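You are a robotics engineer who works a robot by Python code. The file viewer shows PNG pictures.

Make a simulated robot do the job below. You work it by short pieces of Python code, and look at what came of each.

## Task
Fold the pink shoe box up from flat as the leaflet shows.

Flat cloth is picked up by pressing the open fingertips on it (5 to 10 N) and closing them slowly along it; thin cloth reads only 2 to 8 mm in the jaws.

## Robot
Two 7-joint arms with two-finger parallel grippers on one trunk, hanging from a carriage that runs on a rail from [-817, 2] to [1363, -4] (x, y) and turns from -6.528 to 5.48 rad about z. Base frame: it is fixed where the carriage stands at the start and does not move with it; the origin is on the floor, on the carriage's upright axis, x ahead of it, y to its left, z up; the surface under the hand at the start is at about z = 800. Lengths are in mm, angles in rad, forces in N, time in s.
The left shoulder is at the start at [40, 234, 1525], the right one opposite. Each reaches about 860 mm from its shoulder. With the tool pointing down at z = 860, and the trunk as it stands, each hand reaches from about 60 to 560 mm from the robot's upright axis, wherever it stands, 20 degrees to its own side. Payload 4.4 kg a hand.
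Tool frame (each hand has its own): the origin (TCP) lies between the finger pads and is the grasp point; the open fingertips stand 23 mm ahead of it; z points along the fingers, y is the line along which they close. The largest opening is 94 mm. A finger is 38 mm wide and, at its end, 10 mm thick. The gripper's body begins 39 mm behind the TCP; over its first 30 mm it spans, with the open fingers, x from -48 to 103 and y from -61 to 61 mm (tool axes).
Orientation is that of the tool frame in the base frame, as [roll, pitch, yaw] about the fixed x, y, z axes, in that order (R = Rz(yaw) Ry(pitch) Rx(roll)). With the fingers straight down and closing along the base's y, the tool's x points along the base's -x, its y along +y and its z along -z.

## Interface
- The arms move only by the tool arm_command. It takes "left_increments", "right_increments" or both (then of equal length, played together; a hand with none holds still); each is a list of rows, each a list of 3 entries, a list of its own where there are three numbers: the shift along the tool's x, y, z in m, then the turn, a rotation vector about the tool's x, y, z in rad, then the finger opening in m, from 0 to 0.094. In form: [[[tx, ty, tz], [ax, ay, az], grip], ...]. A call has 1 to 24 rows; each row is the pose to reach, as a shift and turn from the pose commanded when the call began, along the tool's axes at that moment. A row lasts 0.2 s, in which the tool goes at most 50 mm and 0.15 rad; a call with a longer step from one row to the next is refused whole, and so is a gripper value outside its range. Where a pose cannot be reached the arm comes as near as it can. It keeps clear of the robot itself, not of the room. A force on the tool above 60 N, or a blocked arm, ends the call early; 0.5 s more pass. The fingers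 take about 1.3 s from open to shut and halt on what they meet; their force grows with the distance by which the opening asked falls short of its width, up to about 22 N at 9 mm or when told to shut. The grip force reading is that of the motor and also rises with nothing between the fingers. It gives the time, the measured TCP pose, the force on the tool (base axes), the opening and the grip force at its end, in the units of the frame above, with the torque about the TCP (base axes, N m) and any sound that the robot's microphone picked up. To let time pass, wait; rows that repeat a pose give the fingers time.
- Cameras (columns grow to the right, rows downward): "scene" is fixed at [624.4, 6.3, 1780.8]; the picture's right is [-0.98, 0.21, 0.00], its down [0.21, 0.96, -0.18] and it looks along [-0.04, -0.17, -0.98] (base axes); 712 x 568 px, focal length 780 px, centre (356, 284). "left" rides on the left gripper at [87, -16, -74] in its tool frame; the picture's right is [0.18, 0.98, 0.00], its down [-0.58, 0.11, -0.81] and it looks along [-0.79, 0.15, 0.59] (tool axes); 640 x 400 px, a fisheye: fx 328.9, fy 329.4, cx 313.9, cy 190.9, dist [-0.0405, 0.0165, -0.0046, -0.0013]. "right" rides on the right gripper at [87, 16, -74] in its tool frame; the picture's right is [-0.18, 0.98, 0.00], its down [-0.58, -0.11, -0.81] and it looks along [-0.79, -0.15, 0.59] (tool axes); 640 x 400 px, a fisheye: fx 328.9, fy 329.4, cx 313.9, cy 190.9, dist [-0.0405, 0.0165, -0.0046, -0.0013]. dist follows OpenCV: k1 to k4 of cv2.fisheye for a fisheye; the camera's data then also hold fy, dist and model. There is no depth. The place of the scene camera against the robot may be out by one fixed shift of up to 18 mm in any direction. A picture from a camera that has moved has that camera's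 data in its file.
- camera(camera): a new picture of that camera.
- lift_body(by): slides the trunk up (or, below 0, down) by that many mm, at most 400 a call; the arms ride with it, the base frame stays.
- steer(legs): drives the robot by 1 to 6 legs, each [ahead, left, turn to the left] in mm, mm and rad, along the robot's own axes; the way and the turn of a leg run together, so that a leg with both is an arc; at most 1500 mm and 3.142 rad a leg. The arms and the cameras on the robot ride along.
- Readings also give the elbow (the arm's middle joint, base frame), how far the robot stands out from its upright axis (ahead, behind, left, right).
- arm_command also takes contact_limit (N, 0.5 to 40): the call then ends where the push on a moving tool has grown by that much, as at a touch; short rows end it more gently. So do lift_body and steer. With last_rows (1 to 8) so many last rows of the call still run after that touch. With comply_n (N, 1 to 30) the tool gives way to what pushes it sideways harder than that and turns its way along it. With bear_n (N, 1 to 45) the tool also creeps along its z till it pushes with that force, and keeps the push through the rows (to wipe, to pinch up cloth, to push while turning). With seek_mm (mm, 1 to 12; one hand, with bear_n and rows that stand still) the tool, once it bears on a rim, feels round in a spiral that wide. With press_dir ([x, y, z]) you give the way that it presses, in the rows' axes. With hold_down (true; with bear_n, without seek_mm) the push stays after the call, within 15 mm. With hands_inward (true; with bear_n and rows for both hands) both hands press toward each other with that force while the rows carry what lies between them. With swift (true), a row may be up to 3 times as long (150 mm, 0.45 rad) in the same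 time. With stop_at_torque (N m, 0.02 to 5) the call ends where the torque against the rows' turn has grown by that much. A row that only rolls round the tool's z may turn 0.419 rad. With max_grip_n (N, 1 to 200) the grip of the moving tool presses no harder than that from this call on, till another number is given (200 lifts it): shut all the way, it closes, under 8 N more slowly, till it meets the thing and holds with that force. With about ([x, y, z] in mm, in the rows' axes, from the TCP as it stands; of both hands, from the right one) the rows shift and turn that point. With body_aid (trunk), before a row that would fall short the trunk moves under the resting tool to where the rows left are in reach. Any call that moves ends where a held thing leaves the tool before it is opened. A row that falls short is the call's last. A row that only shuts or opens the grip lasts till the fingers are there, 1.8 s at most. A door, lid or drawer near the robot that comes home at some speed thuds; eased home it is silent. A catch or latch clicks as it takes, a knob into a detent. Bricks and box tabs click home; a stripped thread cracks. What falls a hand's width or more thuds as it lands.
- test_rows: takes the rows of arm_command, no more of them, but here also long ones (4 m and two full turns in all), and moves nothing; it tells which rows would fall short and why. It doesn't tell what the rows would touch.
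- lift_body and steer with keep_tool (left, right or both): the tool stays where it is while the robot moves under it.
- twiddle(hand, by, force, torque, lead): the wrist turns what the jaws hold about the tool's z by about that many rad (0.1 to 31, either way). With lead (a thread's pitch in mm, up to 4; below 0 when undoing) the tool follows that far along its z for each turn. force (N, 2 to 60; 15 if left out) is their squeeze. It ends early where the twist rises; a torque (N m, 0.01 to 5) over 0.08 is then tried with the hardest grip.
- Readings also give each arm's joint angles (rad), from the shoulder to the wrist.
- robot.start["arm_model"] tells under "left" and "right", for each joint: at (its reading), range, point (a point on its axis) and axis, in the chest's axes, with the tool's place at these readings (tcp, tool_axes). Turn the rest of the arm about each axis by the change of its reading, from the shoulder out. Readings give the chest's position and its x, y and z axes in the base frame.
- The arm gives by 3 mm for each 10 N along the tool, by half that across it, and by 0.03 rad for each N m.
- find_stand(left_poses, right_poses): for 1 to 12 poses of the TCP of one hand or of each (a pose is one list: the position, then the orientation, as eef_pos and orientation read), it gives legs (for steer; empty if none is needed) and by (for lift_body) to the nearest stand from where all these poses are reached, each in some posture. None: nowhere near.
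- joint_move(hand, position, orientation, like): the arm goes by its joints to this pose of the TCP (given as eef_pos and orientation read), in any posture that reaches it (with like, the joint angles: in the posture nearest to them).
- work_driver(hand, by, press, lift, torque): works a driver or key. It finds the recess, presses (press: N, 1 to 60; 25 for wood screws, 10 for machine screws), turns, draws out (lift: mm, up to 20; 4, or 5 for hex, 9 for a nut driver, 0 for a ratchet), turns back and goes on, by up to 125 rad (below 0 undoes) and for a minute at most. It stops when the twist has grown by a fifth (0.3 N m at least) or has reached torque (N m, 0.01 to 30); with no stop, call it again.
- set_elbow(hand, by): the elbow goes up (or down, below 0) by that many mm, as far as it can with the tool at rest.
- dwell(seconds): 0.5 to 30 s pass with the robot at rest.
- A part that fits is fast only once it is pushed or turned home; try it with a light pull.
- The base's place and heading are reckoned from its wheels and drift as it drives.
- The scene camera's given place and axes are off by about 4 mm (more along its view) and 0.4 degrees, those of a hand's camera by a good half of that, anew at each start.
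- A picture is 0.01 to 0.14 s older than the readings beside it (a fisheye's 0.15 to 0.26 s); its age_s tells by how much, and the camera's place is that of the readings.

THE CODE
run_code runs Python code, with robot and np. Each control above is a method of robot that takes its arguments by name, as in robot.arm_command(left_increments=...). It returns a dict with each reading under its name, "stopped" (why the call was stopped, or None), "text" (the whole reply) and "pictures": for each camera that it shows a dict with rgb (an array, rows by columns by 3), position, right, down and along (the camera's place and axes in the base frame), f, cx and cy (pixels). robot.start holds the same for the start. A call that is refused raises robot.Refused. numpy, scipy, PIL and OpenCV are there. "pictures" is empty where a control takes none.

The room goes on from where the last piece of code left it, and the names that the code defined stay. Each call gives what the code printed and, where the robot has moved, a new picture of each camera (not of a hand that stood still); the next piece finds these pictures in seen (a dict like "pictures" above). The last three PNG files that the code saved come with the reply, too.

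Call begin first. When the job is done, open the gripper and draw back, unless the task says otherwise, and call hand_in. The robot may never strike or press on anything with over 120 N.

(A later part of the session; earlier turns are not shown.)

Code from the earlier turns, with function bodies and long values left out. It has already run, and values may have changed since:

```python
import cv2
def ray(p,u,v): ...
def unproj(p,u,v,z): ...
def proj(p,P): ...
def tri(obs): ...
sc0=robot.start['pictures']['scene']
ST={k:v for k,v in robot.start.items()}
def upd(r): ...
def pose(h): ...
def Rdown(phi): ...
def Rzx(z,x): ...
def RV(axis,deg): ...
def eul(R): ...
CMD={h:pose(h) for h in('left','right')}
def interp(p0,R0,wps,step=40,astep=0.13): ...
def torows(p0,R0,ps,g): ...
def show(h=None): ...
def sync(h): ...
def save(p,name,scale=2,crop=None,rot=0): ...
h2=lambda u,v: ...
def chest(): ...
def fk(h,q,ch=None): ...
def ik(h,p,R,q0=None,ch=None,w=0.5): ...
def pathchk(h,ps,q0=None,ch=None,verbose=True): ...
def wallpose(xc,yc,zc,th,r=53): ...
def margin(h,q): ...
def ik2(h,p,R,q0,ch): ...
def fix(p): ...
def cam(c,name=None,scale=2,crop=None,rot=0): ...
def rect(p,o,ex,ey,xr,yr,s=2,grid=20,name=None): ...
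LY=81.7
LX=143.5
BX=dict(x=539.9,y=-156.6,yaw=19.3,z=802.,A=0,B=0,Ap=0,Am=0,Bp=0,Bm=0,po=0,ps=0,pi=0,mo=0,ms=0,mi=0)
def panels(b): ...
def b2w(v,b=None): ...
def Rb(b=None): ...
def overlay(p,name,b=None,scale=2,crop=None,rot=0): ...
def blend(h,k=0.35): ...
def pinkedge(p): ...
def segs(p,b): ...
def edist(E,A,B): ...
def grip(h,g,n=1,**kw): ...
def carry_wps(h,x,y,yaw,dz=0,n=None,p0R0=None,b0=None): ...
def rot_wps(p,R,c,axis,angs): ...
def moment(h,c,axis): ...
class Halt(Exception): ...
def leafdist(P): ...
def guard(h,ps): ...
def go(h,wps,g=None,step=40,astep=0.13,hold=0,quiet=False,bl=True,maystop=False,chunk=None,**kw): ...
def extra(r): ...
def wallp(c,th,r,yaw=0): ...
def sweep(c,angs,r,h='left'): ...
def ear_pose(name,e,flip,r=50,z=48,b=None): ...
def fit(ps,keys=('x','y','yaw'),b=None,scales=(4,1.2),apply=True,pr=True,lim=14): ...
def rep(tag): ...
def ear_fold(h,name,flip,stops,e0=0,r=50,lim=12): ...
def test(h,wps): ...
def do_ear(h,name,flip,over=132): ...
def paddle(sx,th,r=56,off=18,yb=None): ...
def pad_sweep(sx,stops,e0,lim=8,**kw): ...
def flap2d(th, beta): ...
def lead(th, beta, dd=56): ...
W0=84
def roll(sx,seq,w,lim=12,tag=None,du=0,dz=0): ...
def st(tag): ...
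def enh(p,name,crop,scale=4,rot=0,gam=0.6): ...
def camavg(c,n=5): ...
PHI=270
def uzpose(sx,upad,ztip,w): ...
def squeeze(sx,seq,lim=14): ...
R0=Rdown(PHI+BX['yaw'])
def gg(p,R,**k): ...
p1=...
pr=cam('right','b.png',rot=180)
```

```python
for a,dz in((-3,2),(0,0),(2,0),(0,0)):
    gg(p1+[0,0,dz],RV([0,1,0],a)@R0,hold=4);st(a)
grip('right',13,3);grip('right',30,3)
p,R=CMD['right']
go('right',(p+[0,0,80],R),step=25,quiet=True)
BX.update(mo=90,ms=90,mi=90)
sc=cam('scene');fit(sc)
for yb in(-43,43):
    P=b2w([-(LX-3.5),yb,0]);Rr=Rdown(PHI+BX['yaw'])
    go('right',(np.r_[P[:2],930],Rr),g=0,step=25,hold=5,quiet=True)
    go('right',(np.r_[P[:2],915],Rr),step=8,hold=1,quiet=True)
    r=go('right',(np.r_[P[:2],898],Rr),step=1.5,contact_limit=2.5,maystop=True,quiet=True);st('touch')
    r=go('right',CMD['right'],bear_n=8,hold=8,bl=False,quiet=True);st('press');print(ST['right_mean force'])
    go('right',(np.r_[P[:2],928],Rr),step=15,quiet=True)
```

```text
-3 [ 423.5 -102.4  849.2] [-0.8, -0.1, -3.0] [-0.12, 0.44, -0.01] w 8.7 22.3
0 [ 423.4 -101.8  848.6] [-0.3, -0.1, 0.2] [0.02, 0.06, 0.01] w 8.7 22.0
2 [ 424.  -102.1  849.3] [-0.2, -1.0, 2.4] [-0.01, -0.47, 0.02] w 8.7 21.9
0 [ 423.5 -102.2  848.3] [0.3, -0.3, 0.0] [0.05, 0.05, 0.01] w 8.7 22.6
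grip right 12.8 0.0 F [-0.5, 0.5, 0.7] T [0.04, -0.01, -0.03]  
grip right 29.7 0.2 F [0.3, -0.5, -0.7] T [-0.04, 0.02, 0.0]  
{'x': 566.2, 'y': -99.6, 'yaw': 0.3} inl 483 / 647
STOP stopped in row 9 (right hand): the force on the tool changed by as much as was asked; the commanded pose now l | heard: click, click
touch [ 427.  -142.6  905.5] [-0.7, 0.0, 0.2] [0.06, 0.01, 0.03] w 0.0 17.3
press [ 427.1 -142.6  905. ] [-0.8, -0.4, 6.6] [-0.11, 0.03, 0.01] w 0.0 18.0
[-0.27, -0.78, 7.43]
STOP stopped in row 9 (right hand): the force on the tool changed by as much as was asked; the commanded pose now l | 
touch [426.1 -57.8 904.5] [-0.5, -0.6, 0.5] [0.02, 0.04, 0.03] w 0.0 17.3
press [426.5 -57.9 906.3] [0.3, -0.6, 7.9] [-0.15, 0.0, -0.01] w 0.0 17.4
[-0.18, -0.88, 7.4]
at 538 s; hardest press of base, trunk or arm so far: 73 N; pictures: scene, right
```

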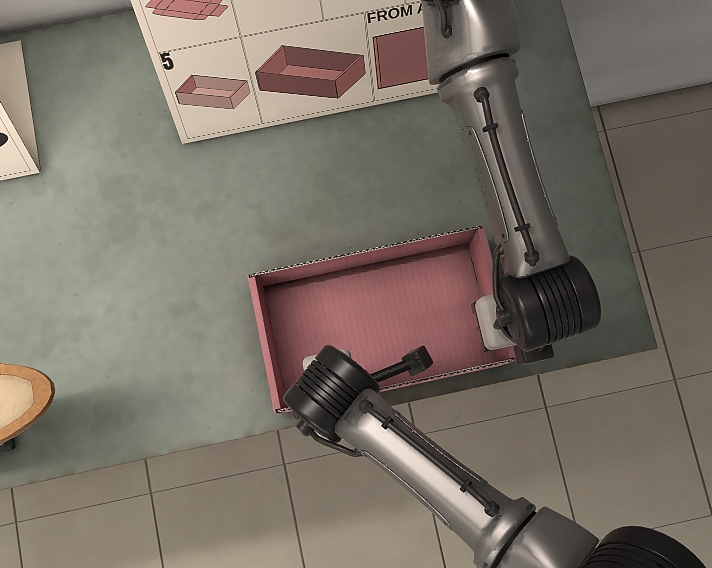

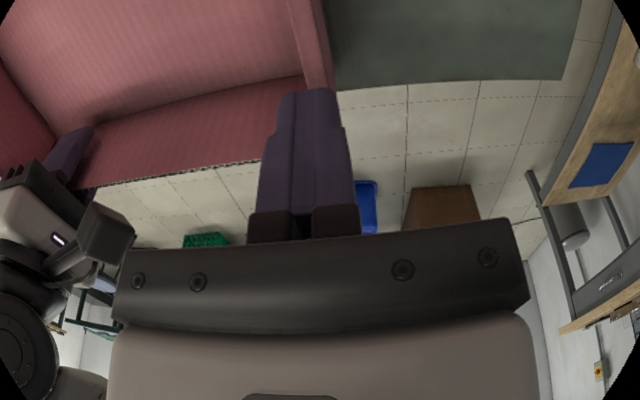

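```python
go('right',[(np.array([410,-70,975.]),Rdown(270)),(np.array([320,-110,1010.]),Rdown(270))],g=94,step=25,chunk=3)
fit(cam('scene'))
ph=b2w([72,LY,48])
go('left',(ph,Rdown(180+BX['yaw'])),step=10,hold=2,quiet=True)
grip('left',0,3)
go('left',carry_wps('left',535,-145,0,dz=0.3),step=10,bl=False,hold=2)
BX.update(x=535,y=-145,yaw=0)
grip('left',44,3)
p,R=CMD['left']
go('left',[(p+[0,0,85],R),(np.array([520,130,1000.]),Rdown(180))],step=25,quiet=True)
grip('left',94,2)
r=upd(robot.dwell(seconds=15));print(extra(r));show()
sc=camavg('scene',3)
b=fit(sc,keys=('x','y','yaw'))
b=fit(sc,keys=('x','y','yaw','A','B','po','mo'),apply=False)
save(sc,'a.png',scale=4,crop=(240,160,550,410));overlay(sc,'b.png',scale=4,crop=(240,160,550,410))
```

```text
right p [ 320.8 -109.2 1008.7] z [0.0, -0.0, -1.0] x [-0.0, -1.0, 0.0] F [-0.2, -0.4, 0.0] T [-0.03, -0.01, -0.02] w 93.9 gf 0.0 q [0.703, 0.606, -1.89, 2.389, 0.499, -1.611, 0.319] elb [406.7, -423.5, 1185.0]
{'x': 565.5, 'y': -99.6, 'yaw': 0.2} inl 449 / 650
grip left 2.2 22.3 F [0.1, 0.0, -0.7] T [0.01, 0.01, -0.01]  
left p [606.7 -62.9 850.7] z [-0.0, 0.0, -1.0] x [-1.0, -0.01, 0.0] F [0.6, 0.8, 0.1] T [0.06, -0.02, -0.01] w 2.2 gf 21.9 q [0.593, -0.077, -1.218, 0.911, 0.557, -1.26, 0.983] elb [424.7, 175.5, 1138.3]
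grip left 43.7 0.0 F [-0.7, -0.1, -0.1] T [-0.02, -0.04, -0.01]  
grip left 93.8 0.1 F [-0.3, -0.1, 0.2] T [-0.02, 0.02, -0.01]  

left p [514.8 128.4 999.3] z [-0.0, 0.0, -1.0] x [-1.0, -0.0, 0.0] F [0.4, -0.9, -0.4] T [-0.01, -0.02, 0.0] w 93.8 gf 0.1 q [0.459, 0.586, -1.103, 2.014, 0.67, -1.674, 1.159] elb [364.0, 419.1, 1151.8]
right p [ 320.6 -109.3 1008.7] z [-0.0, -0.0, -1.0] x [0.0, -1.0, 0.0] F [0.2, -1.3, -0.1] T [0.05, 0.01, 0.02] w 93.9 gf 0.1 q [0.703, 0.607, -1.892, 2.386, 0.499, -1.607, 0.318] elb [406.8, -423.7, 1187.1]
{'x': 537.7, 'y': -146.1, 'yaw': 0.5} inl 615 / 904
{'x': 535.4, 'y': -144.4, 'yaw': 0.5, 'A': 91.7, 'B': 89.5, 'po': 87.9, 'mo': 89.2} inl 847 / 908
at 566 s; hardest press of base, trunk or arm so far: 73 N; pictures: scene, right, left, a.png, b.png
```

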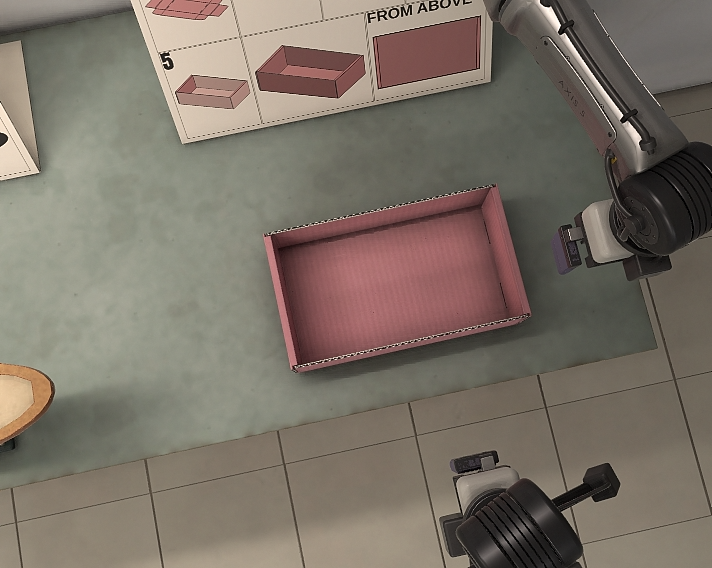

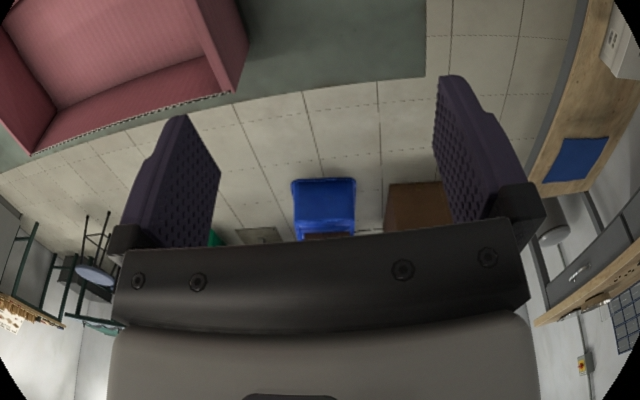

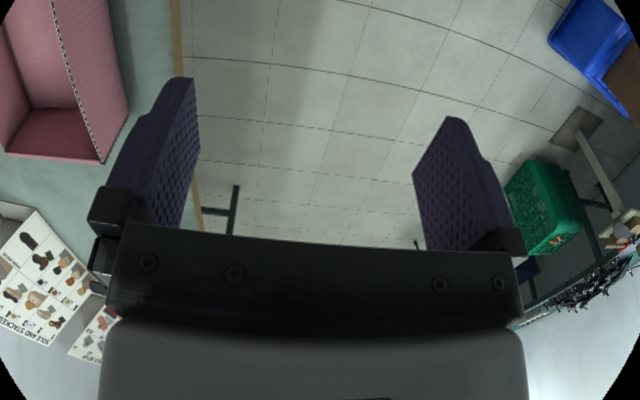

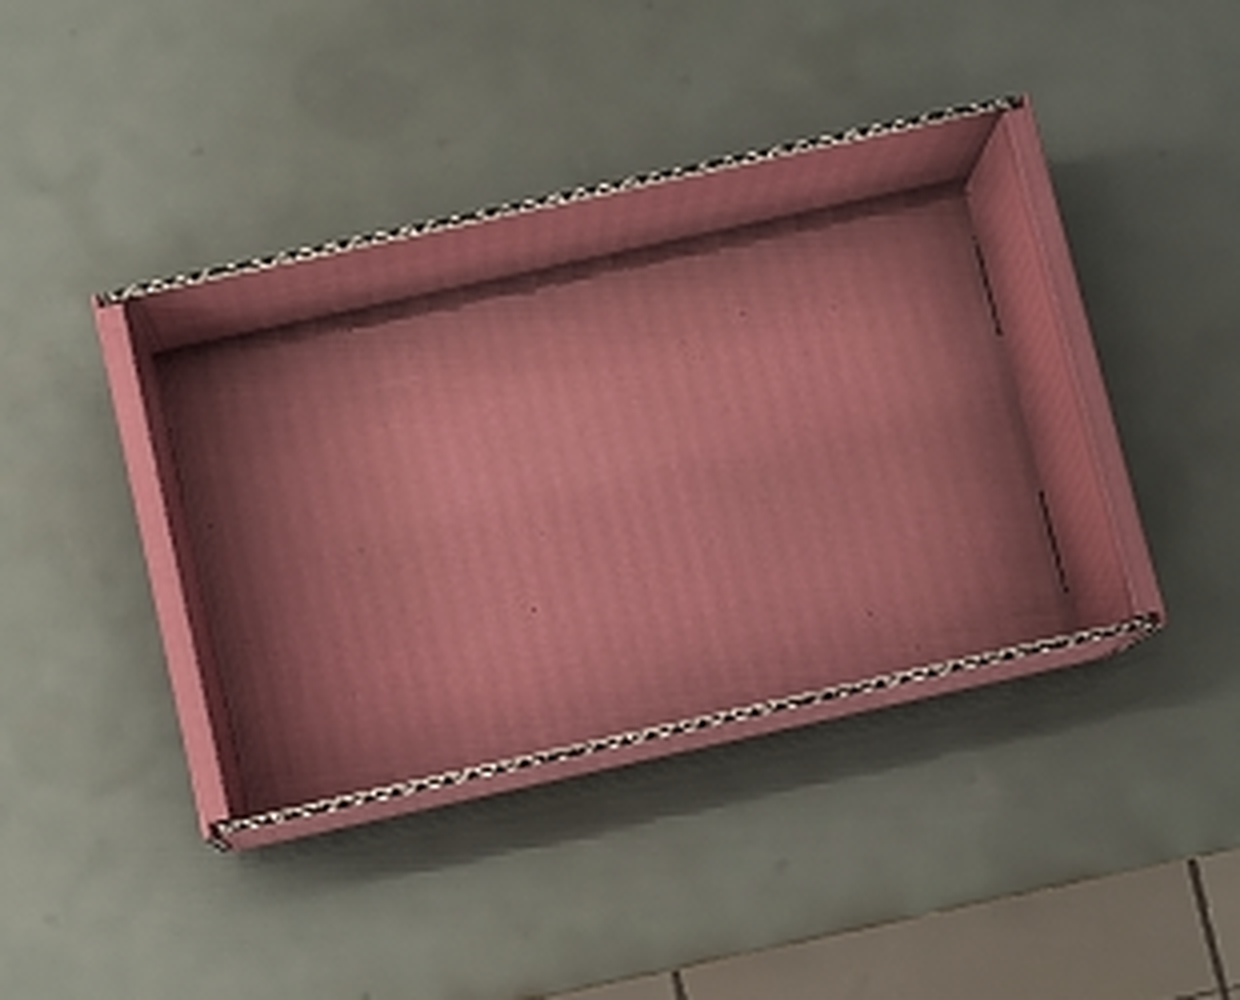

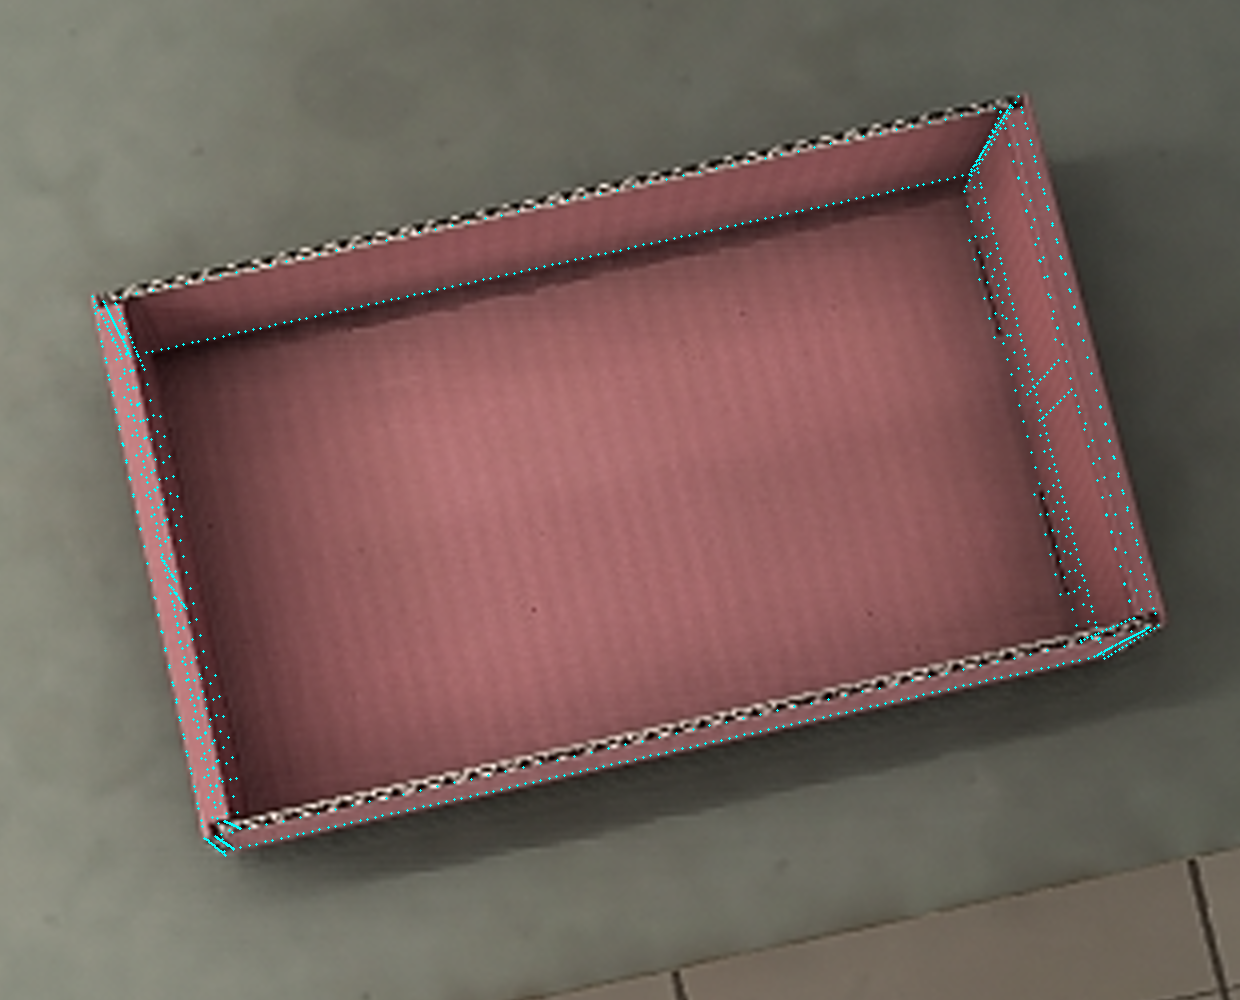

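```python
go('left',[(np.array([560,-60,960.]),Rdown(175)),(np.array([580,-135,925.]),Rdown(172))],step=30,hold=2,quiet=True)
pl=camavg('left',4);enh(pl,'a.png',(170,60,450,245),scale=4,rot=180,gam=0.7)
go('left',[(np.array([560,-60,975.]),Rdown(175)),(np.array([500,150,1030.]),Rdown(180))],step=30)
r=upd(robot.dwell(seconds=5));print(extra(r))
sc=camavg('scene',3)
g0=cv2.cvtColor(sc0['rgb'],cv2.COLOR_RGB2GRAY).astype(np.float32);g1=cv2.cvtColor(sc['rgb'],cv2.COLOR_RGB2GRAY).astype(np.float32)
for n,(x0,y0,x1,y1) in {'leaflet':(140,10,400,150),'other card':(0,40,60,190),'shoe':(0,350,70,455)}.items():
    print(n,np.round(cv2.phaseCorrelate(g0[y0:y1,x0:x1],g1[y0:y1,x0:x1])[0],2).tolist())
fit(sc,keys=('x','y','yaw','A','B','po','mo'),apply=False)
save(sc,'b.png',scale=2)
```

```text
left p [ 500.7  148.4 1032.1] z [0.0, -0.0, -1.0] x [-1.0, -0.0, 0.0] F [0.0, 0.7, -0.5] T [0.0, 0.06, -0.02] w 93.8 gf 0.0 q [0.45, 0.66, -1.061, 2.143, 0.717, -1.73, 1.182] elb [354.5, 443.5, 1164.4]

leaflet [0.01, 0.0]
other card [-0.02, 0.0]
shoe [0.02, 0.0]
{'x': 536.7, 'y': -144.4, 'yaw': 0.5, 'A': 91.7, 'B': 89.5, 'po': 88.9, 'mo': 88.2} inl 846 / 913
at 576 s; hardest press of base, trunk or arm so far: 73 N; pictures: scene, left, a.png, b.png
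```

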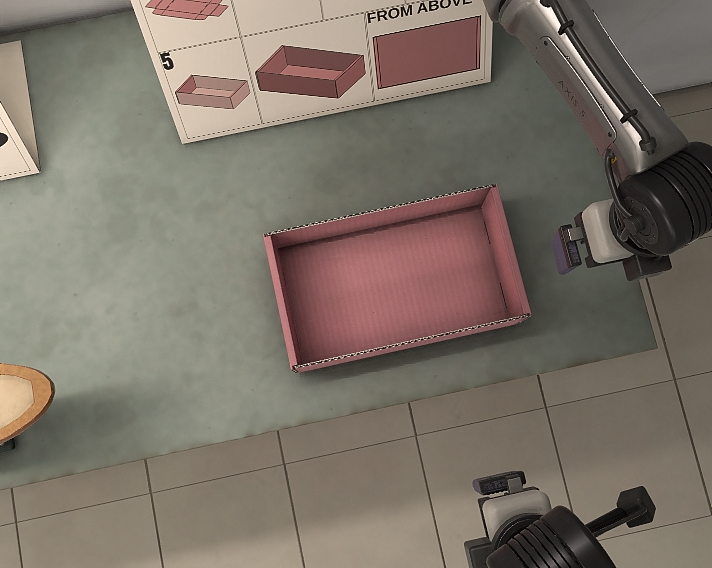

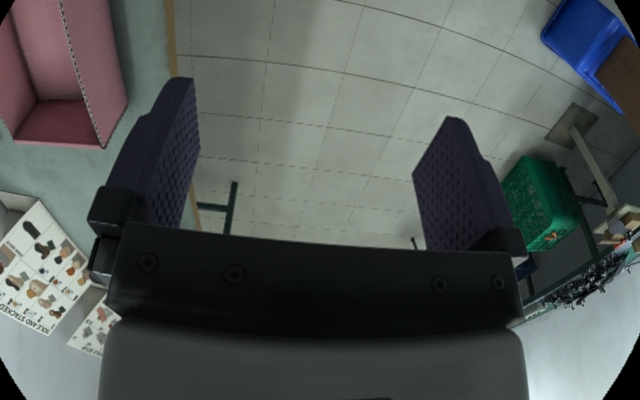

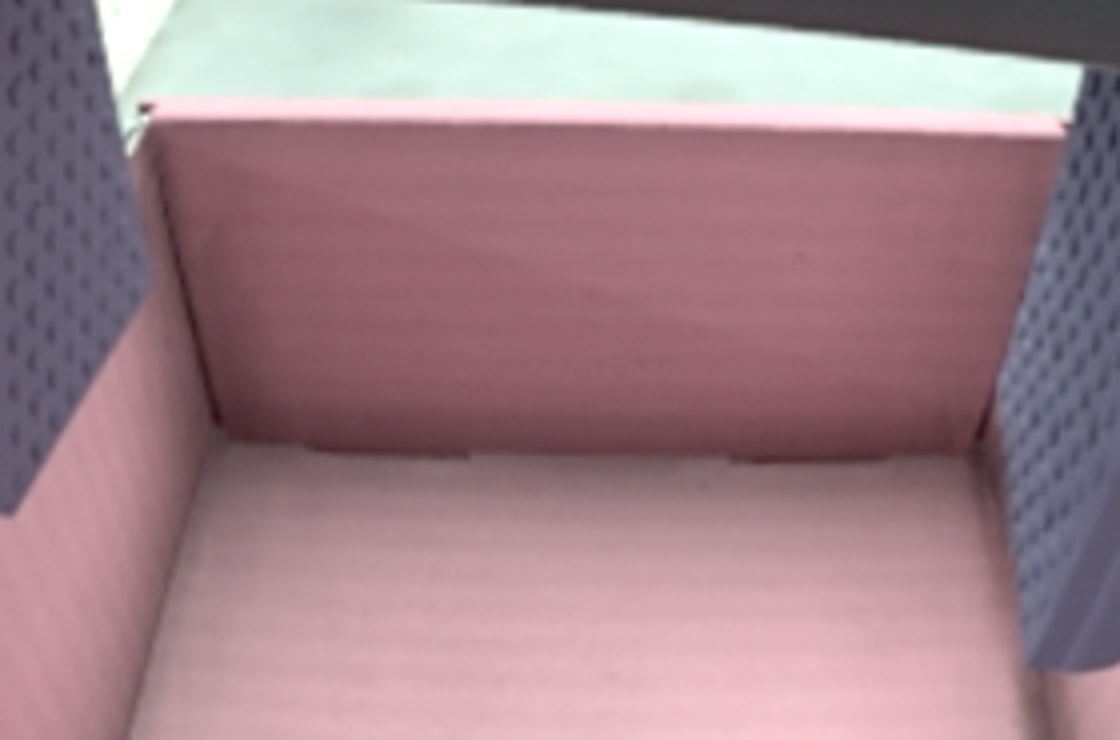

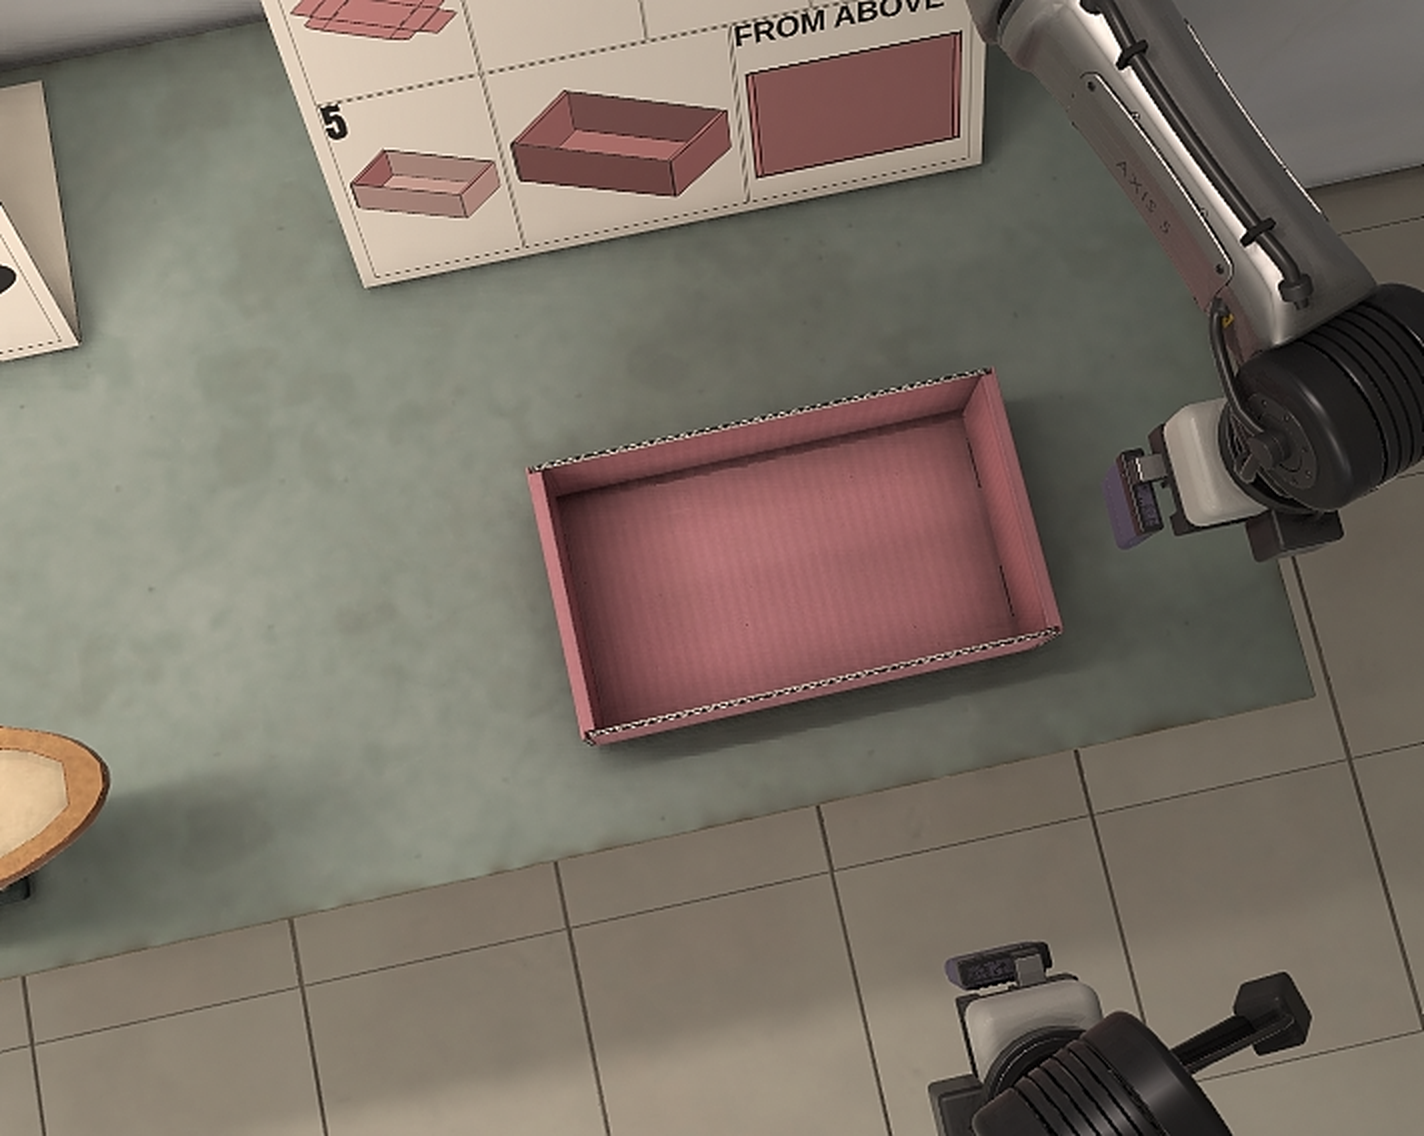

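Request:
hand_in()

```text
Handed in.
```

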